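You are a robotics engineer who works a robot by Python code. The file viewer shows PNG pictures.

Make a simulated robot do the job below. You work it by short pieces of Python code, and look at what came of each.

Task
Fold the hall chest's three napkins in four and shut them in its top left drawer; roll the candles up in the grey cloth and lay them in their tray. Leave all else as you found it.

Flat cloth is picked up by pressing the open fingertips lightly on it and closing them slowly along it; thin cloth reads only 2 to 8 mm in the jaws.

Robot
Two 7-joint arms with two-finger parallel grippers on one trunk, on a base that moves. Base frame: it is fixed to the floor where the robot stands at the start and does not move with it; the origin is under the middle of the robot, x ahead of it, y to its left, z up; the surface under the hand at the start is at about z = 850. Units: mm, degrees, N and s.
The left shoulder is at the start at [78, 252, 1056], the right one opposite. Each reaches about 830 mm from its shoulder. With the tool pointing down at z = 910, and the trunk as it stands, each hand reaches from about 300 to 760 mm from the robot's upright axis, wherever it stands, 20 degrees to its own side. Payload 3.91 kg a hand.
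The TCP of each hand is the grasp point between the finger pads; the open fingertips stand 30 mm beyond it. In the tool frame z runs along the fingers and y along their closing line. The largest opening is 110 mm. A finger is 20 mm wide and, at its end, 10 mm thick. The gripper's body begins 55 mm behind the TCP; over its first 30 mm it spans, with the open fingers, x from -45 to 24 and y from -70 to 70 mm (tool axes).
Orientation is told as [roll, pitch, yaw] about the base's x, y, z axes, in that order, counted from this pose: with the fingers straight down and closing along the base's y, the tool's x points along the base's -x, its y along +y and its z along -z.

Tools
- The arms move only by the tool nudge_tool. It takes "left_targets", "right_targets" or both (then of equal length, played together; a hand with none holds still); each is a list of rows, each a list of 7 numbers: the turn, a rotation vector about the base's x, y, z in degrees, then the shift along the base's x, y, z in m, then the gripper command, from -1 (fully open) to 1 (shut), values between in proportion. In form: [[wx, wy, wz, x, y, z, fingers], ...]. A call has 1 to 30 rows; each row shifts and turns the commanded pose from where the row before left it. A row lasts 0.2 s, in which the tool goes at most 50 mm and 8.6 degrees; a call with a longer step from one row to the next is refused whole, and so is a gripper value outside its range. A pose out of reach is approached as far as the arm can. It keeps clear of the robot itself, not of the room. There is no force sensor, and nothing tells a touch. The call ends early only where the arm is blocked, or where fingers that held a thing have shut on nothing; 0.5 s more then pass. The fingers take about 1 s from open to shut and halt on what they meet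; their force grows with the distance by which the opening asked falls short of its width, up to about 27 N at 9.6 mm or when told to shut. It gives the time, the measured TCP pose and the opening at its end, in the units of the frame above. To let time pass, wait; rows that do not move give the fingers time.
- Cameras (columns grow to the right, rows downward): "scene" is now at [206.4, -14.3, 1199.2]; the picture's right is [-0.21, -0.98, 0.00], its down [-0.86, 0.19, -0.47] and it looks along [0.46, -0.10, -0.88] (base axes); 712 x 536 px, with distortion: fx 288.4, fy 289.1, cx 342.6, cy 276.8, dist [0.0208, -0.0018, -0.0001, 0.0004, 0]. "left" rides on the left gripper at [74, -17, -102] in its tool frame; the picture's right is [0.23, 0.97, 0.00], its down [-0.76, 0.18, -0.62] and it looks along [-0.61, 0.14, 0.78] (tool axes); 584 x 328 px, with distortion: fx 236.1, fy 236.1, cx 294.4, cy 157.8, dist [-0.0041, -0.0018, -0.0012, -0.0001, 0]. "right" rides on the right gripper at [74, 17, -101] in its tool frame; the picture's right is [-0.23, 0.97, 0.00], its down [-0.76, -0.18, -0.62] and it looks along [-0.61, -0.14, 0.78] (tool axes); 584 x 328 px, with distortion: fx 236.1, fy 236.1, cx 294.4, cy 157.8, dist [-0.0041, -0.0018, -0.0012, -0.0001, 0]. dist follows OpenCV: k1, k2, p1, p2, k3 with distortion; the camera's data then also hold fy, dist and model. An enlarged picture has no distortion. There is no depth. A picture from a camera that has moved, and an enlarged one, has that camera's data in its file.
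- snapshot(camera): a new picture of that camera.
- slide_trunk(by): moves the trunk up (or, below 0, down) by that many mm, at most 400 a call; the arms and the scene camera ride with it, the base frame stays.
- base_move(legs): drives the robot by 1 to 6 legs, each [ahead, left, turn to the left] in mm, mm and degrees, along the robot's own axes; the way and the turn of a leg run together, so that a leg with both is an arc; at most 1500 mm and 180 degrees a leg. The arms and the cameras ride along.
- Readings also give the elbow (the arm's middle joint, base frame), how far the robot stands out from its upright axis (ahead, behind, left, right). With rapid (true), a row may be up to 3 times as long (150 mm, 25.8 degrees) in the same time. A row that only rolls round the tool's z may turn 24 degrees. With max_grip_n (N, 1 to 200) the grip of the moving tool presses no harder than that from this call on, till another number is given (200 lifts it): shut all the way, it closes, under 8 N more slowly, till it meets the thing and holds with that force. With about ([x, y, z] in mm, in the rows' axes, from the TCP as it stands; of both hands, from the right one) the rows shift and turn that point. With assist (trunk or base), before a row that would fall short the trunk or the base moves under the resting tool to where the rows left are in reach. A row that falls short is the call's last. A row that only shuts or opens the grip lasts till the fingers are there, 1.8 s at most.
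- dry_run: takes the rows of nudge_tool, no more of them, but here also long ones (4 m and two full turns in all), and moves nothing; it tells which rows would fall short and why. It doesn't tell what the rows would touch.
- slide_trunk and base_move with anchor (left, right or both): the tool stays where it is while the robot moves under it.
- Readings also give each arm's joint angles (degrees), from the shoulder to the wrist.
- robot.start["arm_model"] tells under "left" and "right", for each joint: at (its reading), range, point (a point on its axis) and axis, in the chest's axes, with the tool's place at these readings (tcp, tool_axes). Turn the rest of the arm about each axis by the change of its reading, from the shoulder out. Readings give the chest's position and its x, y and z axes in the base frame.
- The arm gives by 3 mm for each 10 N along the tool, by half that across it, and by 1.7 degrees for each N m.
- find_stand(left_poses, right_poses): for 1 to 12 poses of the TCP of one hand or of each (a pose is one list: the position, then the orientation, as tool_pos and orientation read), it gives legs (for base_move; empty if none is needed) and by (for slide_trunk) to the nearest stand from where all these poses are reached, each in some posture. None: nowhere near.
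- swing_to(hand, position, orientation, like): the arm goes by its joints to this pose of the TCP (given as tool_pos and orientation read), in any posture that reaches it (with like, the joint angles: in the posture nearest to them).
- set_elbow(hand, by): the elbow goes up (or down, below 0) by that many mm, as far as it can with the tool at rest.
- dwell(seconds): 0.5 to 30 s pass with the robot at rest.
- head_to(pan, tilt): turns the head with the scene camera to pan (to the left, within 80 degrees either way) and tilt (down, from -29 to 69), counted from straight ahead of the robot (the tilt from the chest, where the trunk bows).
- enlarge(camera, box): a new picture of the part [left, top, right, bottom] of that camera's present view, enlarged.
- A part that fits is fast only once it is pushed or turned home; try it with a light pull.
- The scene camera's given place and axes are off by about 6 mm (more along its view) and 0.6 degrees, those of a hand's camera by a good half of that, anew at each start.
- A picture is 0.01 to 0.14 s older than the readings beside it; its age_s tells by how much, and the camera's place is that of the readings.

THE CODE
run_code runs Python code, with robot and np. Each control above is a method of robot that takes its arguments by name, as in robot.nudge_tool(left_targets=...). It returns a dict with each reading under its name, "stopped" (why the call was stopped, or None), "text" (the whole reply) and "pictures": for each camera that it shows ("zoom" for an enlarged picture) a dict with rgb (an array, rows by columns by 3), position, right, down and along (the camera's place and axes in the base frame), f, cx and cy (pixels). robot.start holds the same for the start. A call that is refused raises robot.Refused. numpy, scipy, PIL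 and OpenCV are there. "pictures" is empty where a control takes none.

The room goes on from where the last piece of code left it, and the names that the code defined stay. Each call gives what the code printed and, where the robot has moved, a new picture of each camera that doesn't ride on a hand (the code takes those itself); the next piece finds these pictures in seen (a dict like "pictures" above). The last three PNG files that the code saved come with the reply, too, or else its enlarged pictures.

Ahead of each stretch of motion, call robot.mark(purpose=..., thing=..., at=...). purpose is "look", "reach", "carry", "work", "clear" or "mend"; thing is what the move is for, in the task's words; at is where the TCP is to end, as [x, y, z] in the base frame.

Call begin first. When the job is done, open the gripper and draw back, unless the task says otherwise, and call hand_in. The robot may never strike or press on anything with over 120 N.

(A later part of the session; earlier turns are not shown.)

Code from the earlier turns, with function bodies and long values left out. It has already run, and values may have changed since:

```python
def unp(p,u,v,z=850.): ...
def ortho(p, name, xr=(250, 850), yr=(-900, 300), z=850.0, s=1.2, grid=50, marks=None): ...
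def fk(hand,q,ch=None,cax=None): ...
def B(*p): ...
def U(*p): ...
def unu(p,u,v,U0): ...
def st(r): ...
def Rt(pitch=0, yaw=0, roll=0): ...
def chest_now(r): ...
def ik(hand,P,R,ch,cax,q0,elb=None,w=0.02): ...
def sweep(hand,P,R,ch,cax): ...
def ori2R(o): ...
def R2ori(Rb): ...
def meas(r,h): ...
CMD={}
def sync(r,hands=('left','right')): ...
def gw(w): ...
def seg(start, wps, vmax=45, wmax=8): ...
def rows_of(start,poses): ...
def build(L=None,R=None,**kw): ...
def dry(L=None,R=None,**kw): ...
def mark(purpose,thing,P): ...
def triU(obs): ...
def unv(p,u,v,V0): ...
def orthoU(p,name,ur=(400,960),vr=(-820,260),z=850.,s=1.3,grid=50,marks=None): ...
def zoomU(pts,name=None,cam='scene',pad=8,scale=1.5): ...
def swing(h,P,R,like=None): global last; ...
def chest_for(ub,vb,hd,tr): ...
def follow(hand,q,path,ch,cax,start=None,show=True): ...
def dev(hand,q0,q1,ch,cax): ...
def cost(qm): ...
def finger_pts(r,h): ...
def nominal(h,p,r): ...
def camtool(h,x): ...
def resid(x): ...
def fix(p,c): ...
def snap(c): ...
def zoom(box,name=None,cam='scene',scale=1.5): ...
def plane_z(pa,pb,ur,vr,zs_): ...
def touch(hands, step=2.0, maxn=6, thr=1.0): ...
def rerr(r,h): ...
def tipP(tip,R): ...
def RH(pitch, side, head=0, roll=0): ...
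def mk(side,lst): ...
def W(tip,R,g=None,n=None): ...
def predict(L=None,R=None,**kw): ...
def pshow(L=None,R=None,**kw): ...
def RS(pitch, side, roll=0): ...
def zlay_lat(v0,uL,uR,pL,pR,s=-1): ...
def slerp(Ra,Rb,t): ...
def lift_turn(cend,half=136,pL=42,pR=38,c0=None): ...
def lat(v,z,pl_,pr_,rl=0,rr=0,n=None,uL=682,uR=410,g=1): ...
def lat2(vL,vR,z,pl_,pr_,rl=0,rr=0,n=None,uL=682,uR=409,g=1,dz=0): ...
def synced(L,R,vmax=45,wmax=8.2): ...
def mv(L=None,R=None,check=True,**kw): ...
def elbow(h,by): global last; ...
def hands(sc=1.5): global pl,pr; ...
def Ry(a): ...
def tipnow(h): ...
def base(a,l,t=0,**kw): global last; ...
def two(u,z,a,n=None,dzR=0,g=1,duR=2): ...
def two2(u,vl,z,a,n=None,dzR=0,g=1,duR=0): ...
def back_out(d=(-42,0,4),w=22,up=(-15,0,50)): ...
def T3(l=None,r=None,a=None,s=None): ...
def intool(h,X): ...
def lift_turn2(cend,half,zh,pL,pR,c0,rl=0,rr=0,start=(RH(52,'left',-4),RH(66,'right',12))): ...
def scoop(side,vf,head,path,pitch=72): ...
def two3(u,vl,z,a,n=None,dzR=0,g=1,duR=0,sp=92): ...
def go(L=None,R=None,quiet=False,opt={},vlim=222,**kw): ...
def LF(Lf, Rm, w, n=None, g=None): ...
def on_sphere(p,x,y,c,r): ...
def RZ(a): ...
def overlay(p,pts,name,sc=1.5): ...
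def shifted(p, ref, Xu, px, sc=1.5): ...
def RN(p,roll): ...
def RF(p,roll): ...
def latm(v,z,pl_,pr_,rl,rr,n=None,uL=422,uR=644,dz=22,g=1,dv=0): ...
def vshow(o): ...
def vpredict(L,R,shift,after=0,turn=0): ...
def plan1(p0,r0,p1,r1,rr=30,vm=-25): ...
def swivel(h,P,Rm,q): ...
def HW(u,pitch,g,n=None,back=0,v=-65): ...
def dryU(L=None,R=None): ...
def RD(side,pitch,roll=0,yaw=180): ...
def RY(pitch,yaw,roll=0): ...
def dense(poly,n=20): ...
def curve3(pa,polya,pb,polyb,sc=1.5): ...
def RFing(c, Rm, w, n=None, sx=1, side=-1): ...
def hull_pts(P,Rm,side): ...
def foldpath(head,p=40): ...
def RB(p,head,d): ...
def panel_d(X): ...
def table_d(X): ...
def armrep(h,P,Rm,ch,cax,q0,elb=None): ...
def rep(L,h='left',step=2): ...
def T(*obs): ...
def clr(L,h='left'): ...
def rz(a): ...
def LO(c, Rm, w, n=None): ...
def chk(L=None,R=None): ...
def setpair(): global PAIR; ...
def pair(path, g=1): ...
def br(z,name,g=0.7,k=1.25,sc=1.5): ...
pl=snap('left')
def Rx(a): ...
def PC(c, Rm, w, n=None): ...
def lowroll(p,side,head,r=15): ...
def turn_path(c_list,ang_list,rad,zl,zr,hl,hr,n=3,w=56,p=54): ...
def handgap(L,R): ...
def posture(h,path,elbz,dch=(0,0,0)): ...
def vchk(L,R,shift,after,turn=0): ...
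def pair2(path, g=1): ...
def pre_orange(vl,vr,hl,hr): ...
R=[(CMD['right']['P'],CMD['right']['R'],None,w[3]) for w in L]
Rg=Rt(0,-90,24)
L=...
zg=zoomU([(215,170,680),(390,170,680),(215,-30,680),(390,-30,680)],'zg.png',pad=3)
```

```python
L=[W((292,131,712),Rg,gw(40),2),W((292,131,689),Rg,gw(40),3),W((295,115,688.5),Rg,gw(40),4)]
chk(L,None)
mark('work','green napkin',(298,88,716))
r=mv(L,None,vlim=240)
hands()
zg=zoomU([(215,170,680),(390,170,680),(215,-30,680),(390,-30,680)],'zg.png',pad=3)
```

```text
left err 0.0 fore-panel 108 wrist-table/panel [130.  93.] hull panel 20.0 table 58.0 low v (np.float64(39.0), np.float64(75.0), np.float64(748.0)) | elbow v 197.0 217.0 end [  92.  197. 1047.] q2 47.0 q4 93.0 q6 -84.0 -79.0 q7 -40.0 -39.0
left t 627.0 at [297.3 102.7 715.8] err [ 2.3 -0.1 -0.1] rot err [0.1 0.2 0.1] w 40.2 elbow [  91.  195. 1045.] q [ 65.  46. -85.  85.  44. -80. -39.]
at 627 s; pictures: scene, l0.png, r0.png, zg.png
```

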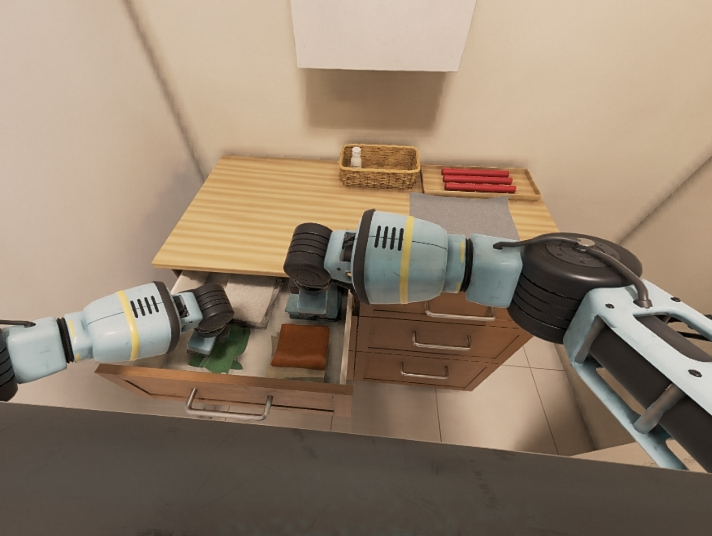

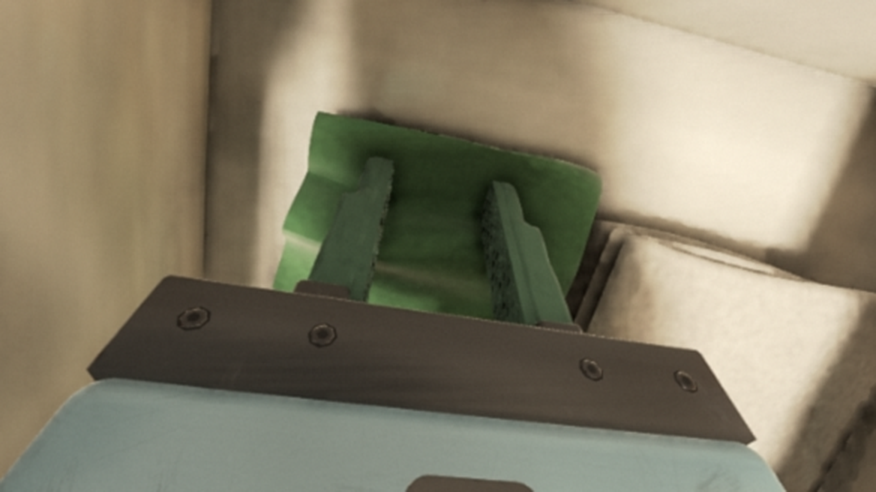

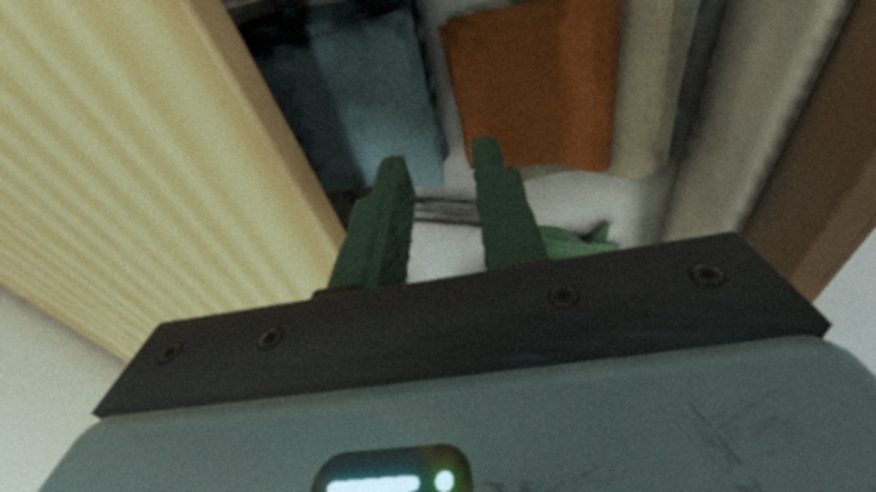

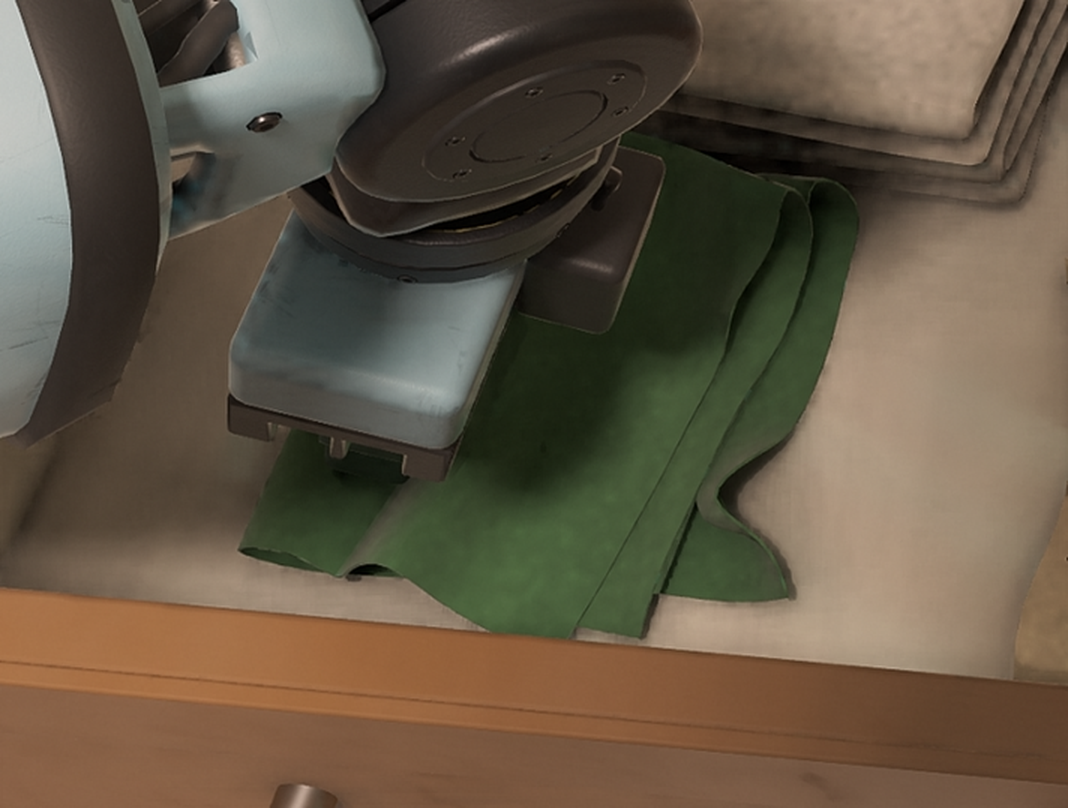

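```python
mark('mend','green napkin',(292,122,716))
L=[W((292,134,689),Rg,gw(40),4),W((292,132,712),Rg,gw(40),2),W((286,100,760),Rt(-8,-90,16),gw(16),3)]
r=mv(L,None,vlim=240)
hands()
zg=zoomU([(215,170,680),(390,170,680),(215,-30,680),(390,-30,680)],'zg.png',pad=3)
```

```text
left t 629.3 at [292.   91.8 789. ] err [2.  0.  0.4] rot err [-0.2  0.1 -0.1] w 15.7 elbow [  91.  218. 1080.] q [ 70.  52. -81.  93.  60. -88. -46.]
at 629 s; pictures: scene, l0.png, r0.png, zg.png
```

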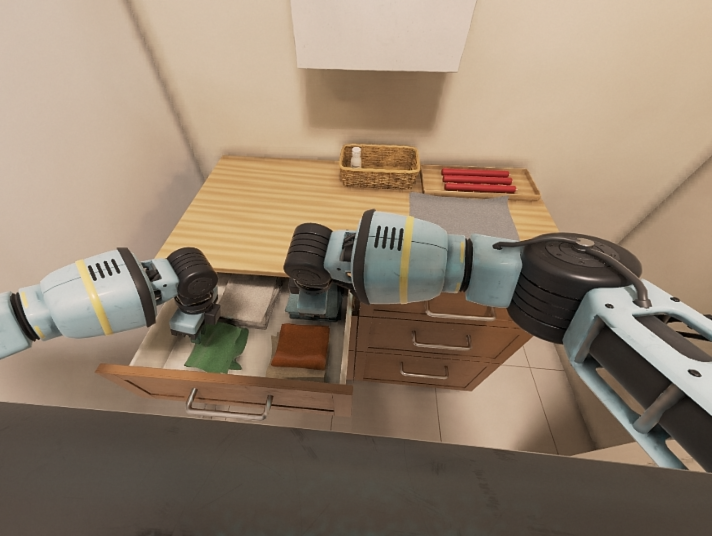

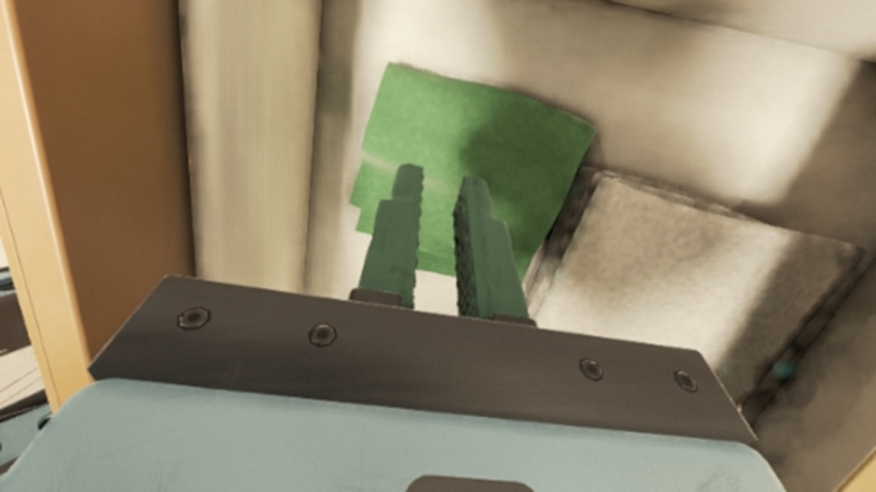

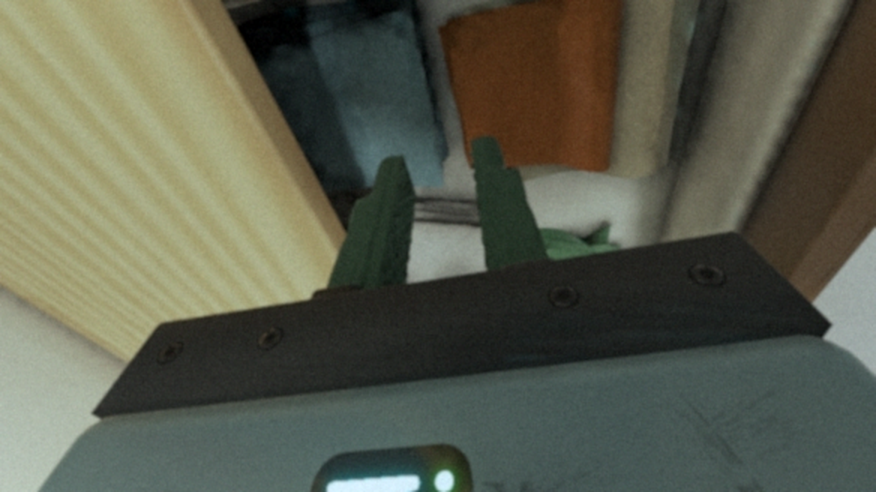

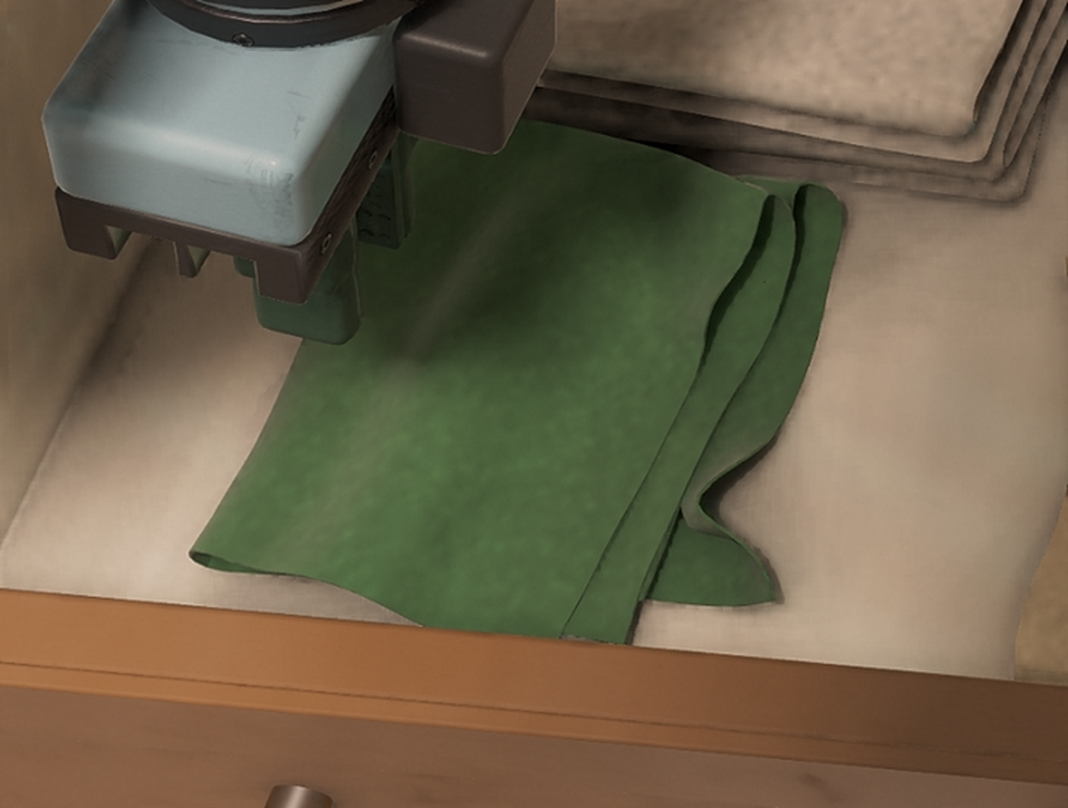

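```python
for x,y in [(350,203),(356,229),(362,160),(390,65)]: print((x,y),U(unp(pl,x/1.5,y/1.5,679)).round())
for x,y in [(310,575),(640,600),(780,600),(420,625)]: print('scene',(x,y),U(unp(zg,x/1.5,y/1.5,679)).round())
Rp=Rt(-32,-90,8)
def PCs(c,Rm,n=None):
    P,Rm,g,n=PC(c,Rm,1.5,n); return (P,Rm,1,n)
L=[PCs((262,72,735),Rt(-22,-90,11),3),PCs((240,62,702),Rp,3),PCs((238,62,686),Rp,2)]
chk(L,None); rep(L,'left'); print(dryU(L,None))
L2=L+[PCs((238,62,677),Rp,2),PCs((239,28,677),Rp,4)]; chk(L2,None)
H=hull_pts(L2[-2][0],Rp,'left'); print(H.round()[np.argsort(H[:,2])[:6]])
```

```text
(350, 203) [229.  55. 679.]
(356, 229) [235.  37. 679.]
(362, 160) [233.  85. 679.]
(390, 65) [242. 144. 679.]
scene (310, 575) [248. 117. 679.]
scene (640, 600) [250.  34. 679.]
scene (780, 600) [253.  -0. 679.]
scene (420, 625) [239.  85. 679.]
left err 0.0 fore-panel 124 wrist-table/panel [ 82. 119.] hull panel 14.0 table 51.0 low v (np.float64(14.0), np.float64(84.0), np.float64(721.0)) | elbow v 164.0 213.0 end [ 113.  164. 1033.] q2 39.0 q4 91.0 q6 -95.0 -89.0 q7 -61.0 -48.0
[[  95  213 1075   70   50  -81   91   63  -89  -48]
 [ 103  198 1063   69   47  -81   84   70  -93  -53]
 [ 110  181 1048   67   43  -81   77   74  -94  -57]
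 [ 113  167 1037   66   40  -82   71   75  -94  -60]] [ 65.  39. -82.  69.  75. -93. -61.] err 0.0
hull 14.0 51.0 tip-table 157.0
every row is in reach
left err 0.0 fore-panel 118 wrist-table/panel [ 79. 119.] hull panel 14.0 table 51.0 low v (np.float64(-27.0), np.float64(84.0), np.float64(712.0)) | elbow v 144.0 213.0 end [ 121.  144. 1023.] q2 35.0 q4 91.0 q6 -95.0 -89.0 q7 -62.0 -48.0
[[336.  34. 712.]
 [339.  82. 718.]
 [292.  14. 736.]
 [360.  28. 750.]
 [363.  76. 756.]
 [255.  14. 760.]]
at 629 s; pictures: scene
```

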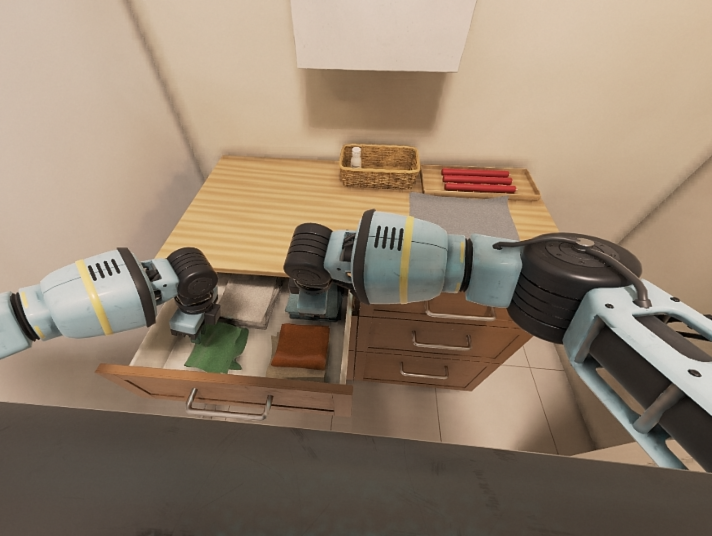

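```python
L=[PCs((262,72,735),Rt(-22,-90,11),3),PCs((239,63,702),Rp,3),PCs((236,63,685),Rp,2)]
mark('reach','green napkin',(243,63,708))
r=mv(L,None,vlim=240)
hands()
zl=zoom([220,70,360,190],'zl.png','left')
```

```text
left t 631.2 at [247.2  66.4 715.2] err [ 1.5 -0.3 -0. ] rot err [ 0.2 -0.1  0.1] w 0.0 elbow [ 111.  164. 1032.] q [ 65.  39. -81.  70.  74. -93. -61.]
at 631 s; pictures: scene, l0.png, r0.png, zl.png
```

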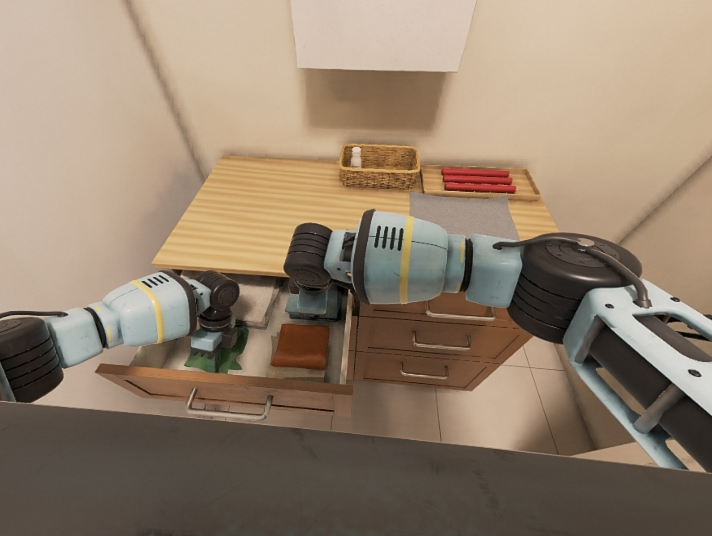

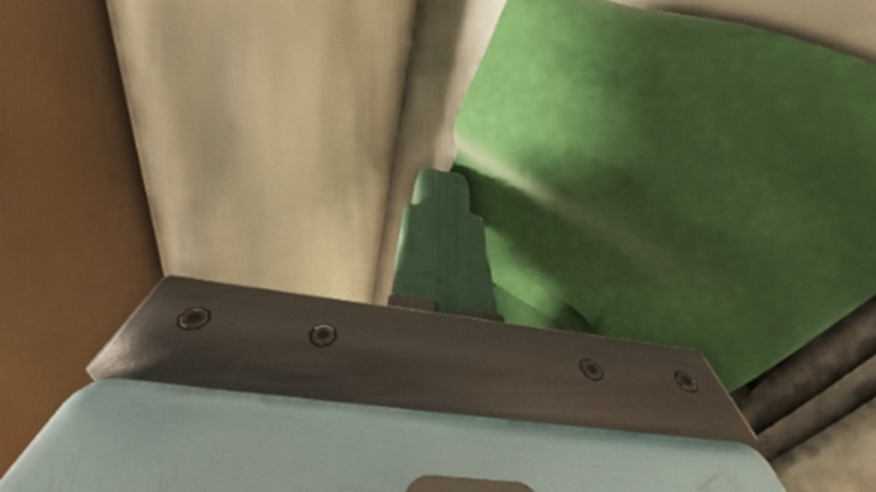

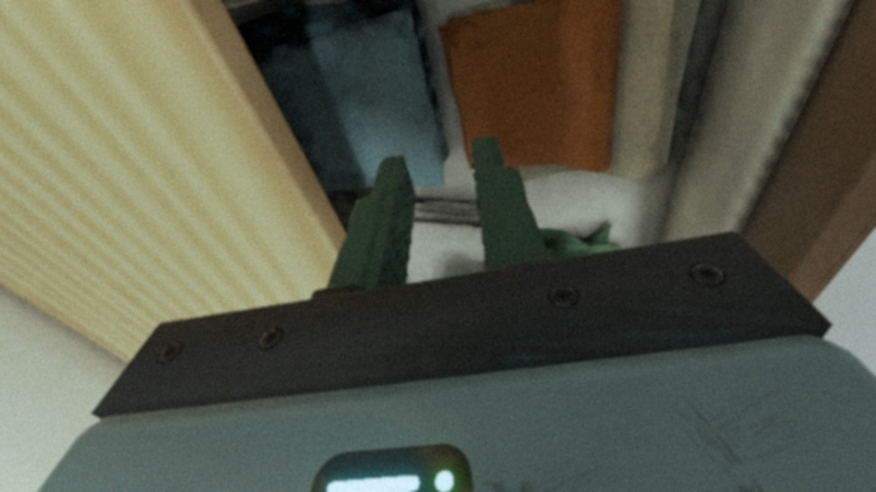

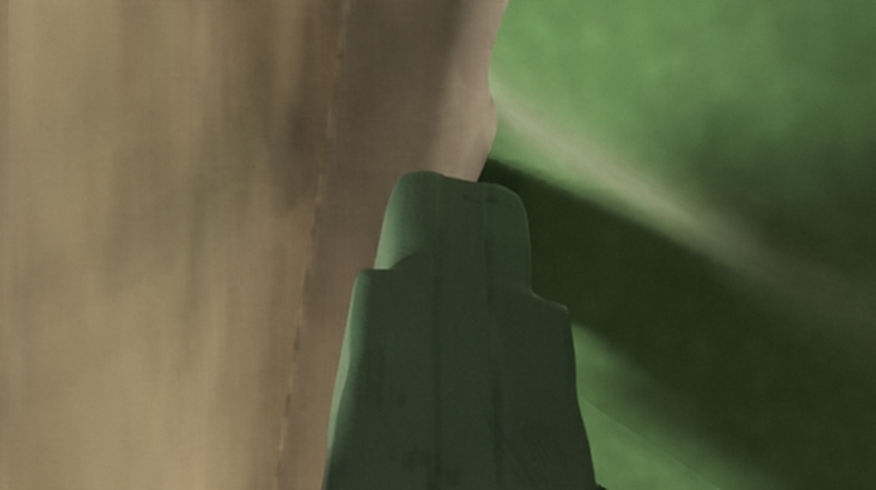

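```python
for x,y in [(455,130),(452,165),(480,60)]: print((x,y),[U(unp(pl,x/1.5,y/1.5,zz)).round() for zz in (679,685)])
mark('work','green napkin',(245,36,706))
r=go(L=[PCs((236,63,680),Rp,1)],quiet=True,vlim=240)
touch(['left'],1.5,5,thr=0.7)
P=CMD['left']['P'].copy()
r=mv([(P+[0,-15,0],None,None,4)],None,vlim=240)
hands()
zg=zoomU([(215,170,680),(390,170,680),(215,-30,680),(390,-30,680)],'zg.png',pad=3)
```

```text
(455, 130) [array([227.,  93., 679.]), array([230.,  94., 685.])]
(452, 165) [array([230.,  78., 679.]), array([232.,  80., 685.])]
(480, 60) [array([230., 120., 679.]), array([233., 120., 685.])]
left cmd 708.7 z 711.3 lag 1.2
left t 633.3 at [247.8  53.1 711. ] err [2.  1.4 2.3] rot err [ 0.3 -0.1  0.1] w 0.0 elbow [ 115.  155. 1027.] q [ 65.  38. -81.  69.  74. -93. -60.]
at 633 s; pictures: scene, l0.png, r0.png, zg.png
```

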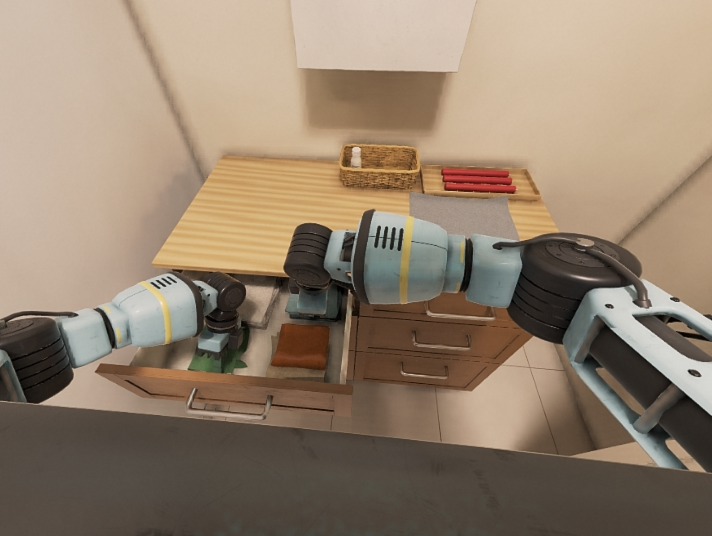

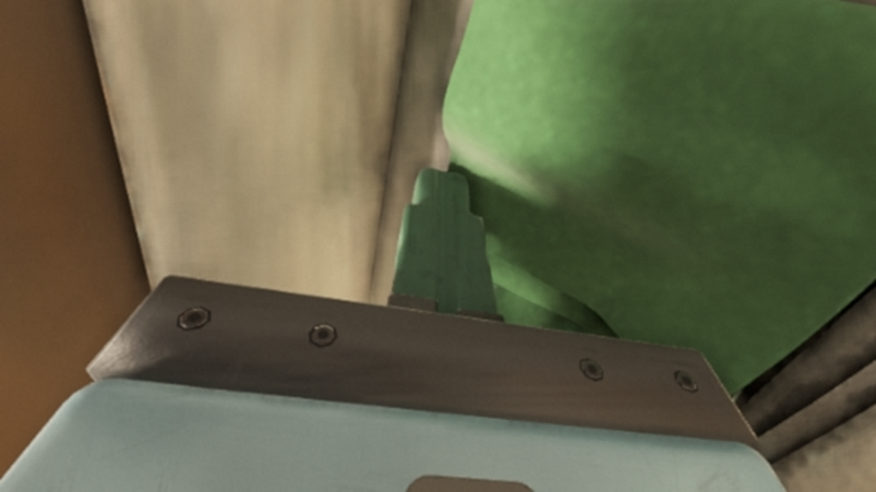

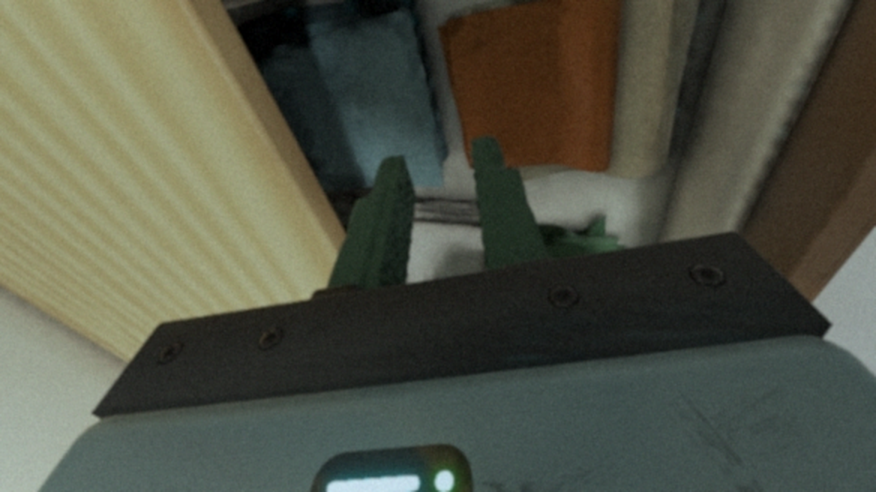

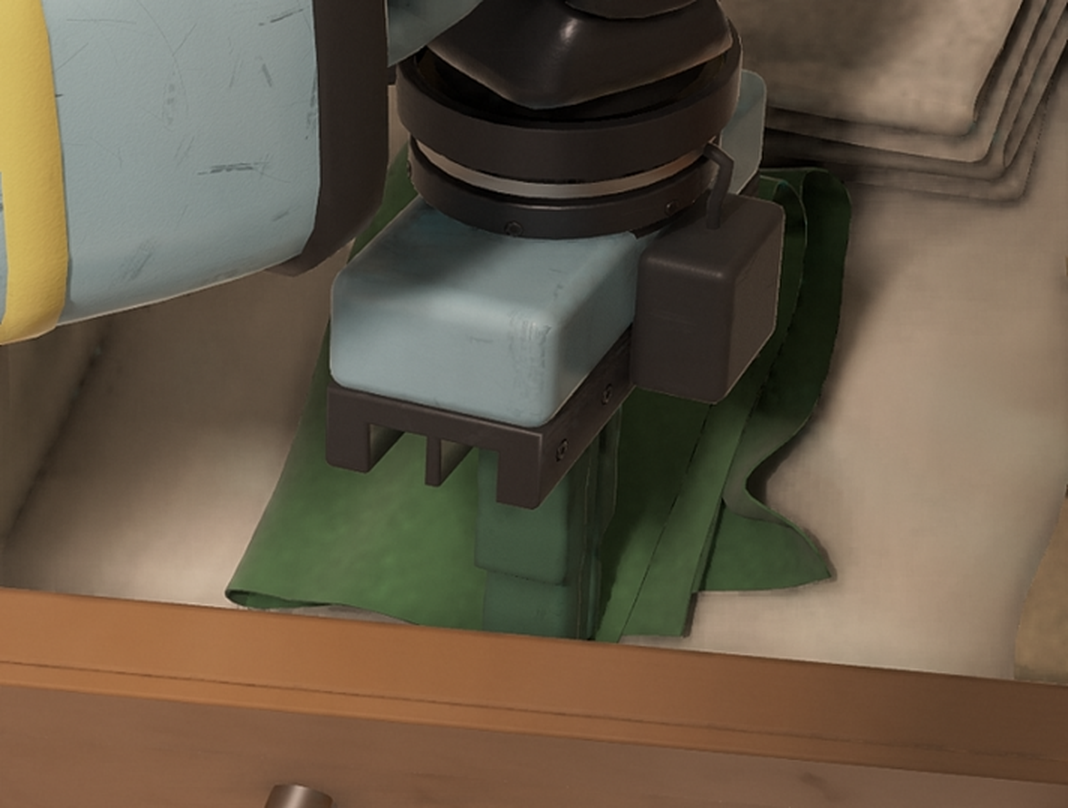

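```python
Rq=Rt(-26,-90,-8)
L=[(CMD['left']['P']+[2,0,14],None,None,2),PCs((256,10,725),Rq,4)]
chk(L,None)
mark('mend','green napkin',(262,0,708))
r=mv(L,None,vlim=240)
hands()
zg=zoomU([(215,170,680),(390,170,680),(215,-30,680),(390,-30,680)],'zg.png',pad=3)
```

```text
left err 0.0 fore-panel 123 wrist-table/panel [ 83. 118.] hull panel 13.0 table 53.0 low v (np.float64(-8.0), np.float64(68.0), np.float64(721.0)) | elbow v 158.0 182.0 end [ 100.  182. 1039.] q2 38.0 q4 80.0 q6 -94.0 -88.0 q7 -59.0 -56.0
left t 634.9 at [264.1   6.1 755.7] err [ 1.5 -0.1 -0.4] rot err [-0.   0.1  0.1] w 0.0 elbow [ 104.  181. 1042.] q [ 64.  43. -74.  79.  84. -87. -56.]
at 635 s; pictures: scene, l0.png, r0.png, zg.png
```

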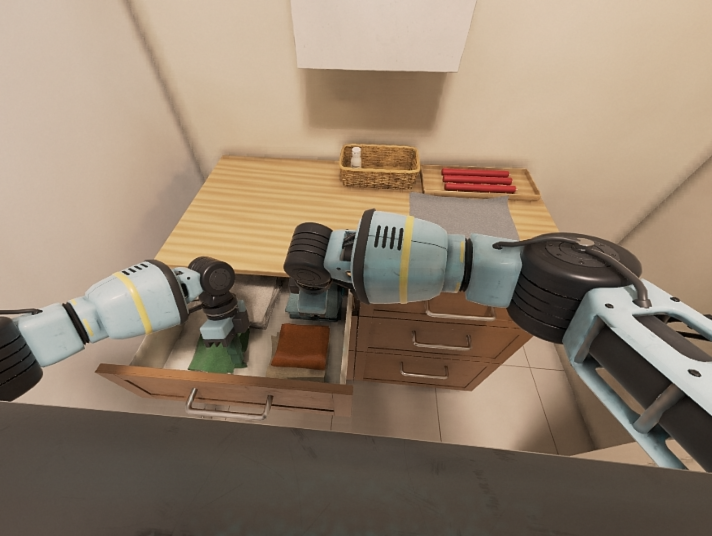

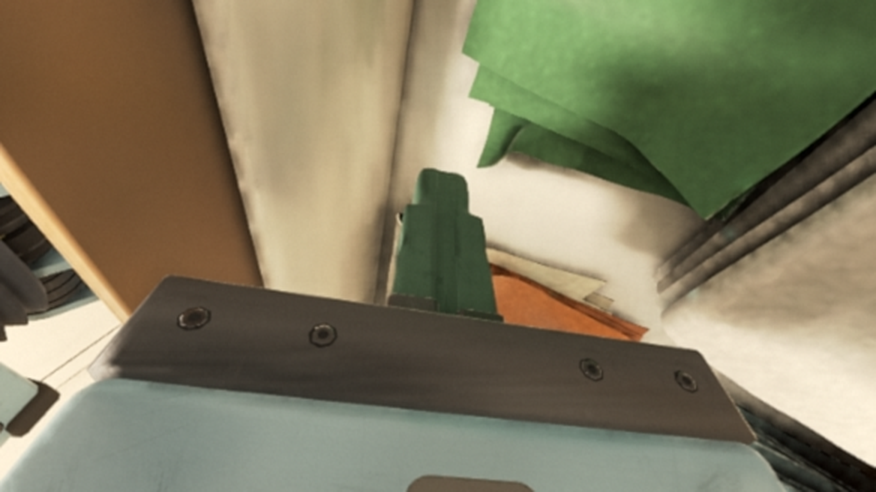

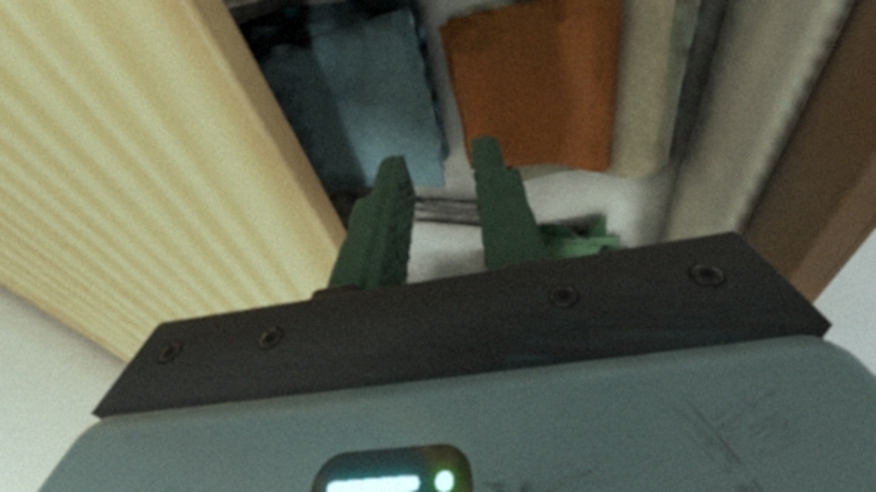

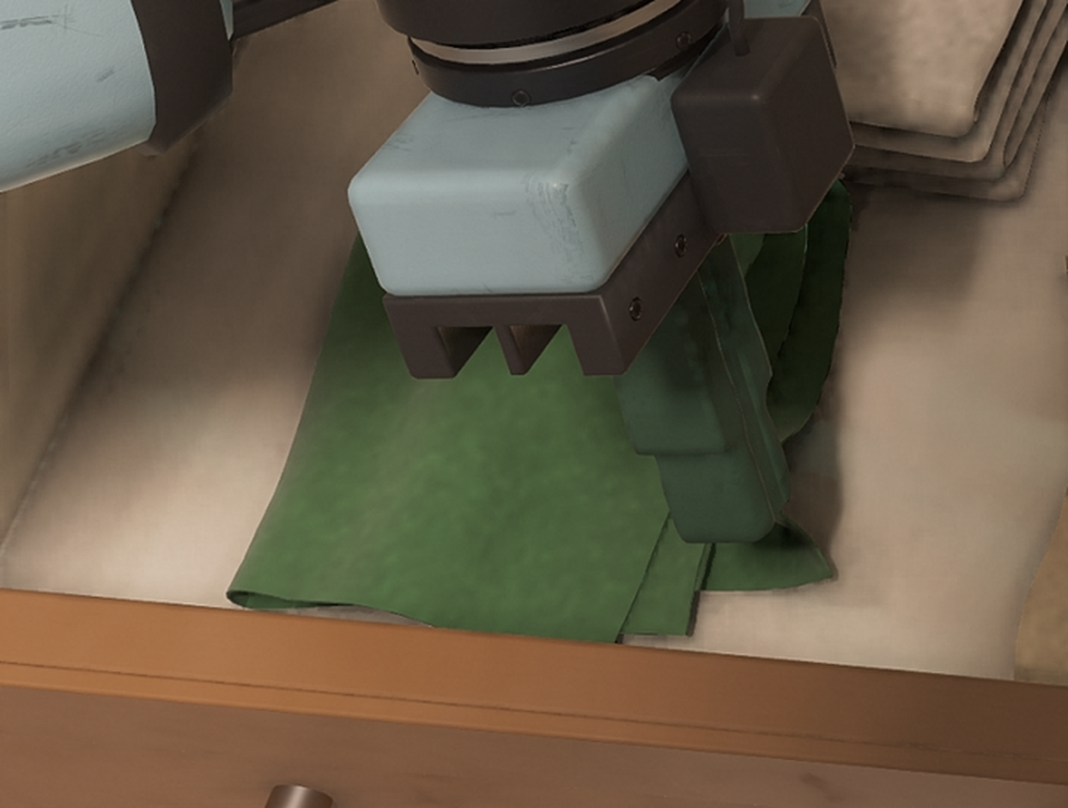

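```python
for n,(x,y) in dict(c1=(463,52),c2=(469,96),c4=(477,167),base=(495,107),hump=(522,125),e=(505,152)).items(): print(n,[U(unp(pl,x/1.5,y/1.5,zz)).round() for zz in (679,682,695)])
for n,(x,y) in dict(c1=(615,645),c2=(692,634),c3=(703,591),c4=(835,577)).items(): print(n,U(unp(zg,x/1.5,y/1.5,681)).round())
print(T((pl,477,167),(zg,835,577)),T((pl,469,96),(zg,692,634)))
zl=zoom([285,15,420,130],'zl.png','left')
```

```text
c1 [array([228.,  38., 679.]), array([229.,  39., 682.]), array([234.,  43., 695.])]
c2 [array([237.,  20., 679.]), array([238.,  22., 682.]), array([242.,  28., 695.])]
c4 [array([253., -14., 679.]), array([253., -12., 682.]), array([256.,  -3., 695.])]
base [array([251.,  21., 679.]), array([251.,  22., 682.]), array([254.,  28., 695.])]
hump [array([266.,  18., 679.]), array([266.,  20., 682.]), array([268.,  26., 695.])]
e [array([264.,   2., 679.]), array([264.,   3., 682.]), array([266.,  11., 695.])]
c1 [238.  35. 681.]
c2 [242.  18. 681.]
c3 [252.  18. 681.]
c4 [259. -13. 681.]
(array([255.6, -12.4, 683.3]), array([2.5, 2.5])) (array([239.7,  19.4, 680.8]), array([2.8, 2.8]))
at 635 s; pictures: zl.png
```

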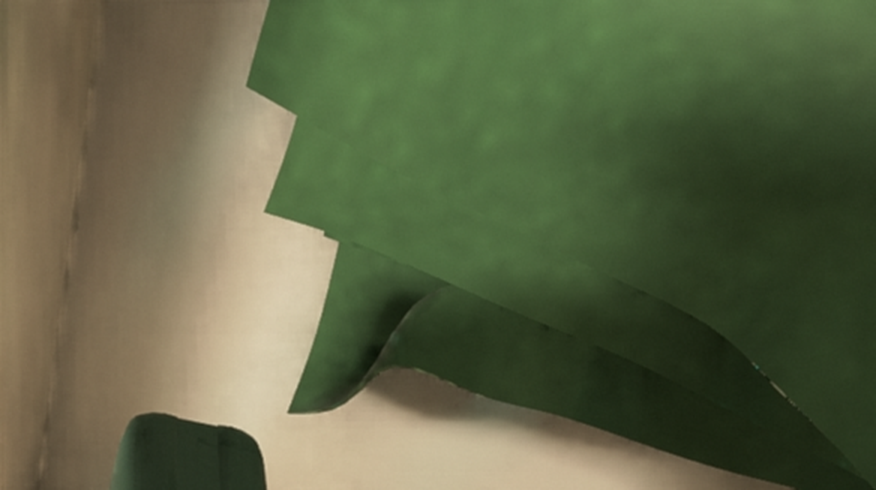

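```python
mark('work','green napkin',(254,12,708))
r=mv([PCs((255,-2,692),Rq,2),PCs((255,-2,680),Rq,2)],None,vlim=240)
touch(['left'],1.5,4,thr=0.7)
P=CMD['left']['P'].copy()
r=mv([(P+[-6,8,0],None,None,3),(P+[-12,20,0],None,None,3)],None,vlim=240)
hands()
zg=zoomU([(215,170,680),(390,170,680),(215,-30,680),(390,-30,680)],'zg.png',pad=3)
```

```text
left t 636.1 at [263.8  -5.8 711.5] err [ 2.2 -0.   0.4] rot err [-0.   0.1 -0. ] w 0.0 elbow [ 108.  157. 1020.] q [ 62.  38. -75.  71.  82. -84. -59.]
left cmd 709.6 z 711.3 lag 1.3
left t 638.2 at [251.8  13.3 711.2] err [ 2.3 -0.9  1.6] rot err [-0.1  0.1 -0. ] w 0.0 elbow [  96.  173. 1024.] q [ 61.  41. -75.  74.  82. -83. -60.]
at 638 s; pictures: scene, l0.png, r0.png, zg.png
```

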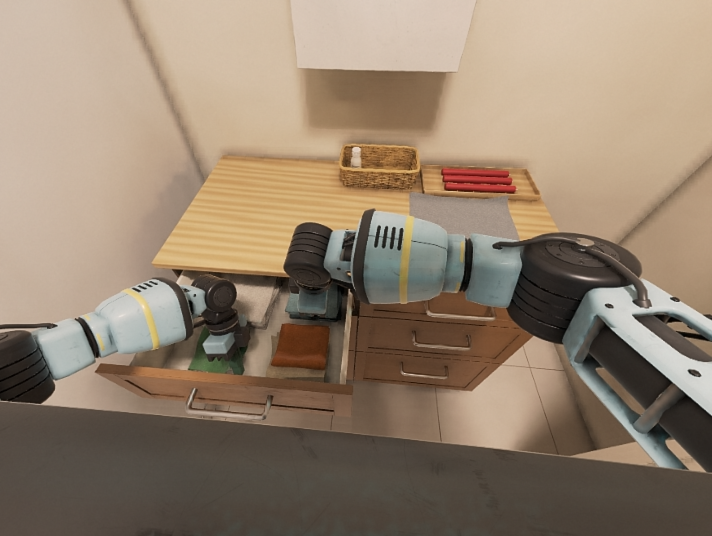

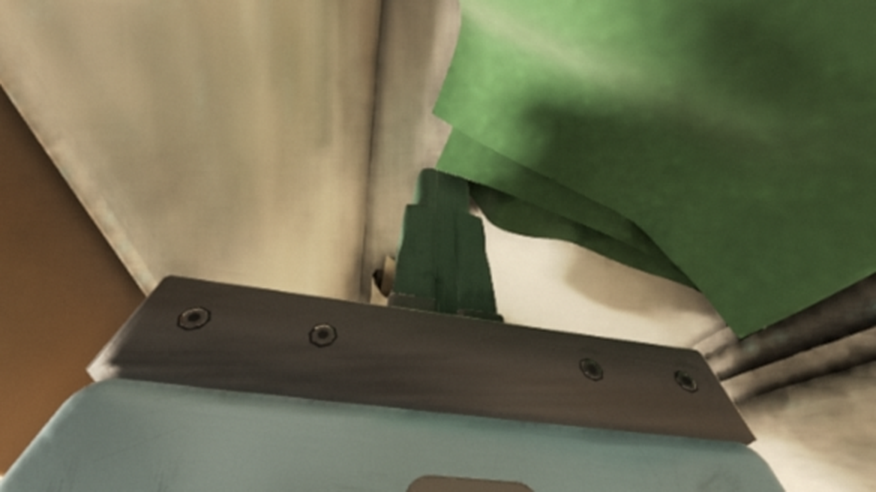

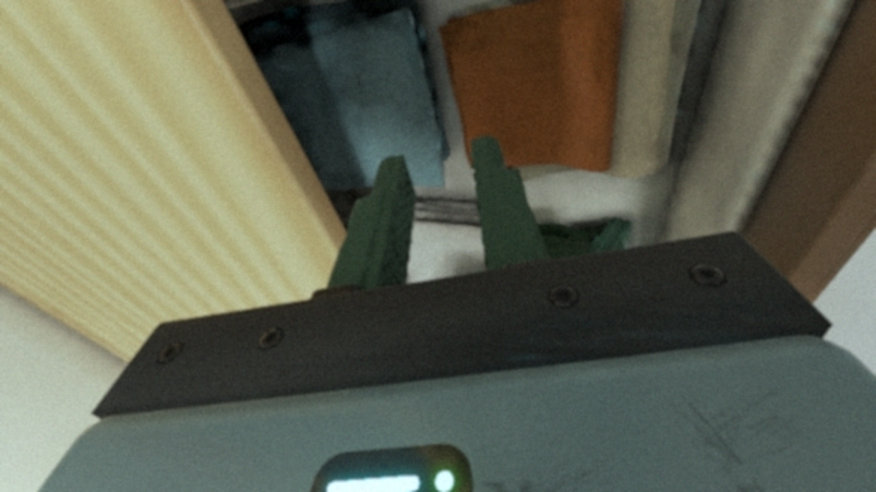

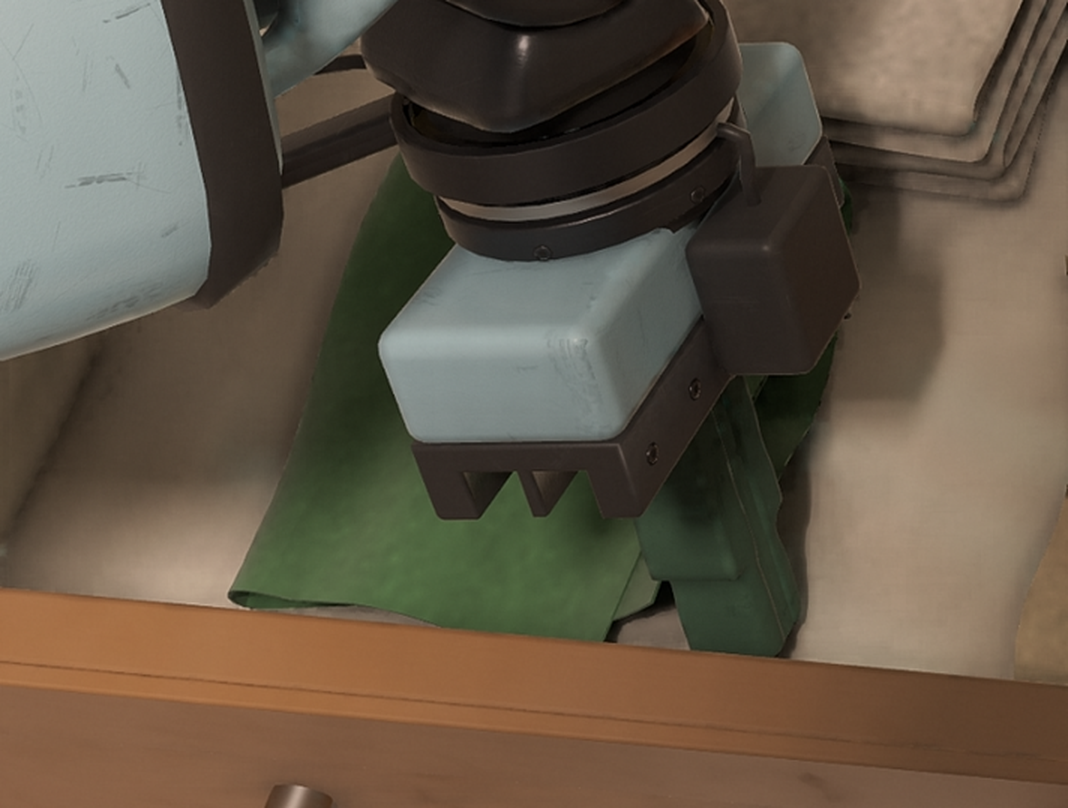

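```python
L=[(CMD['left']['P']+[1,-3,14],None,None,2),PCs((262,-8,745),Rt(-18,-90,-8),4)]
chk(L,None)
mark('clear','green napkin',(266,-8,775))
r=mv(L,None,vlim=240)
hands()
zg=zoomU([(215,170,680),(390,170,680),(215,-30,680),(390,-30,680)],'zg.png',pad=3)
```

```text
left err 0.0 fore-panel 120 wrist-table/panel [ 99. 109.] hull panel 8.0 table 61.0 low v (np.float64(-26.0), np.float64(50.0), np.float64(731.0)) | elbow v 176.0 197.0 end [  92.  197. 1049.] q2 42.0 q4 91.0 q6 -84.0 -83.0 q7 -59.0 -49.0
left t 639.7 at [265.9 -11.3 777.2] err [1.7 0.5 0.5] rot err [-0.1 -0.2 -0.1] w 0.0 elbow [  93.  198. 1051.] q [ 64.  47. -74.  91.  79. -83. -49.]
at 640 s; pictures: scene, l0.png, r0.png, zg.png
```

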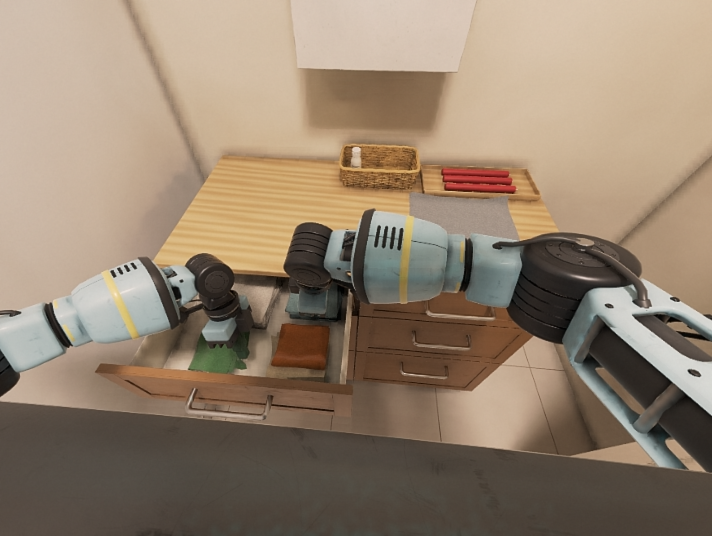

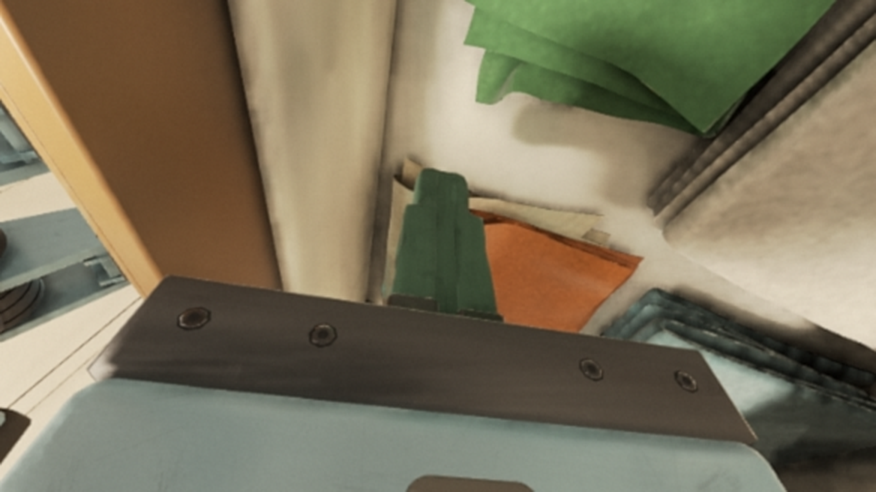

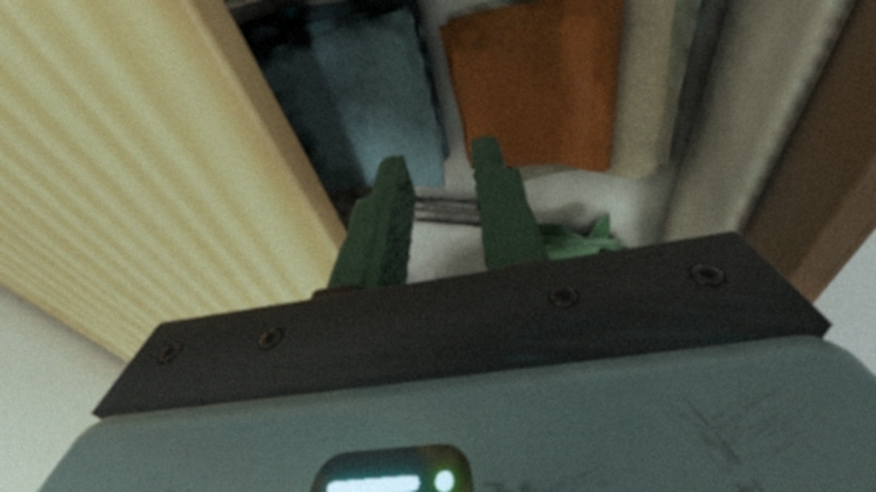

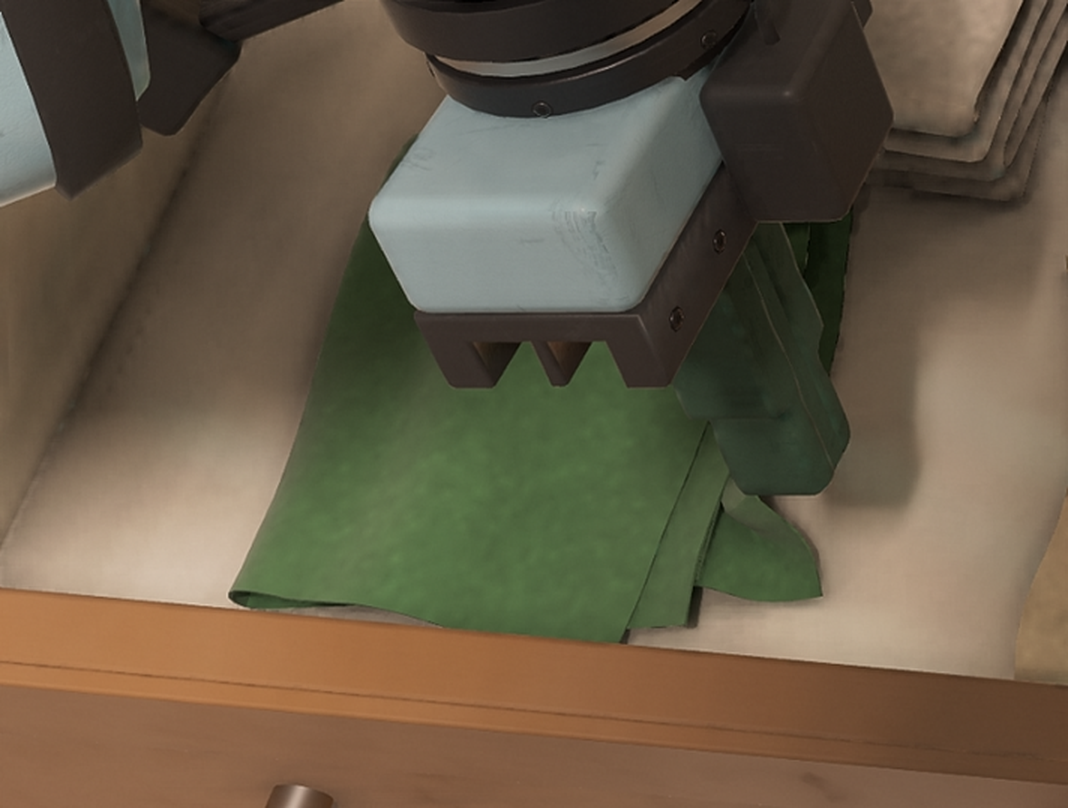

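```python
for n,(x,y) in dict(nl=(228,598),m=(318,370),far=(420,137)).items(): print(n,[U(unp(zg,x/1.5,y/1.5,zz)).round() for zz in (682,690)])
for yaw in (180,0):
    mid=-135 if yaw==180 else -45
    L=[W((290,10,810),Rt(-6,-100 if yaw==180 else -80,-4),gw(30),3),W((305,70,830),Rt(0,mid,0),gw(46),5),W((308,112,790),Rt(0,yaw,0),gw(46),5),W((308,114,682),Rt(0,yaw,0),gw(46),5)]
    print('yaw',yaw,Rt(0,yaw,0)[:,0].round(2))
    for sh in [(0,0,0),(0,-60,0),(0,-100,0),(-40,-60,0),(-70,0,0)]:
        vchk(L,None,sh,1)
    L_,_=synced(L,None); ps_=build(L_,None)['left']; print([(int(panel_d(hull_pts(P,Rm,'left')).min()),int(table_d(hull_pts(P,Rm,'left')).min())) for P,Rm,g in ps_])
```

```text
nl [array([240., 133., 682.]), array([237., 128., 690.])]
m [array([299., 134., 682.]), array([296., 130., 690.])]
far [array([367., 134., 682.]), array([363., 129., 690.])]
yaw 180 [ 1. -0.  0.]
(0, 0, 0)  | l err 0 fore 125 wr [117. 110.] Ev 208..256 Ez 1065 q2 49 q4 80..104 q6 -83 q7 -149..-50
(0, -60, 0)  | l err 0 fore 124 wr [117. 110.] Ev 176..209 Ez 1071 q2 51 q4 74..100 q6 -82 q7 -160..-53
(0, -100, 0)  | l err 0 fore 124 wr [117. 110.] Ev 140..189 Ez 1074 q2 52 q4 68..96 q6 -82 q7 -168..-55
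(-40, -60, 0)  | l err 0 fore 123 wr [117. 110.] Ev 151..190 Ez 1064 q2 49 q4 63..91 q6 -83 q7 -166..-54
(-70, 0, 0)  | l err 0 fore 121 wr [117. 110.] Ev 178..220 Ez 1054 q2 42 q4 60..89 q6 -84 q7 -160..-53
[(43, 61), (62, 59), (80, 63), (83, 65), (86, 68), (89, 72), (93, 78), (97, 84), (93, 82), (91, 81), (89, 82), (85, 84), (82, 77), (80, 71), (69, 50), (63, 32), (63, 21), (63, 21), (63, 21)]
yaw 0 [-1.  0.  0.]
(0, 0, 0)  | l err 0 fore 120 wr [117. 110.] Ev 209..251 Ez 1041 q2 49 q4 80..104 q6 -83 q7 -44..33
(0, -60, 0)  | l err 0 fore 121 wr [117. 110.] Ev 172..207 Ez 1055 q2 51 q4 74..100 q6 -82 q7 -46..24
(0, -100, 0)  | l err 0 fore 122 wr [117. 110.] Ev 137..189 Ez 1061 q2 53 q4 68..96 q6 -82 q7 -49..17
(-40, -60, 0)  | l err 0 fore 119 wr [117. 110.] Ev 146..190 Ez 1044 q2 48 q4 63..91 q6 -83 q7 -48..20
(-70, 0, 0)  | l err 0 fore 116 wr [117. 110.] Ev 172..214 Ez 1032 q2 41 q4 60..89 q6 -85 q7 -46..25
[(43, 63), (62, 59), (80, 64), (83, 65), (86, 68), (89, 73), (93, 78), (97, 84), (93, 82), (91, 81), (90, 82), (90, 79), (93, 77), (92, 76), (71, 72), (50, 72), (29, 72), (13, 72), (12, 72)]
at 640 s; pictures: none, as the robot has not moved
```

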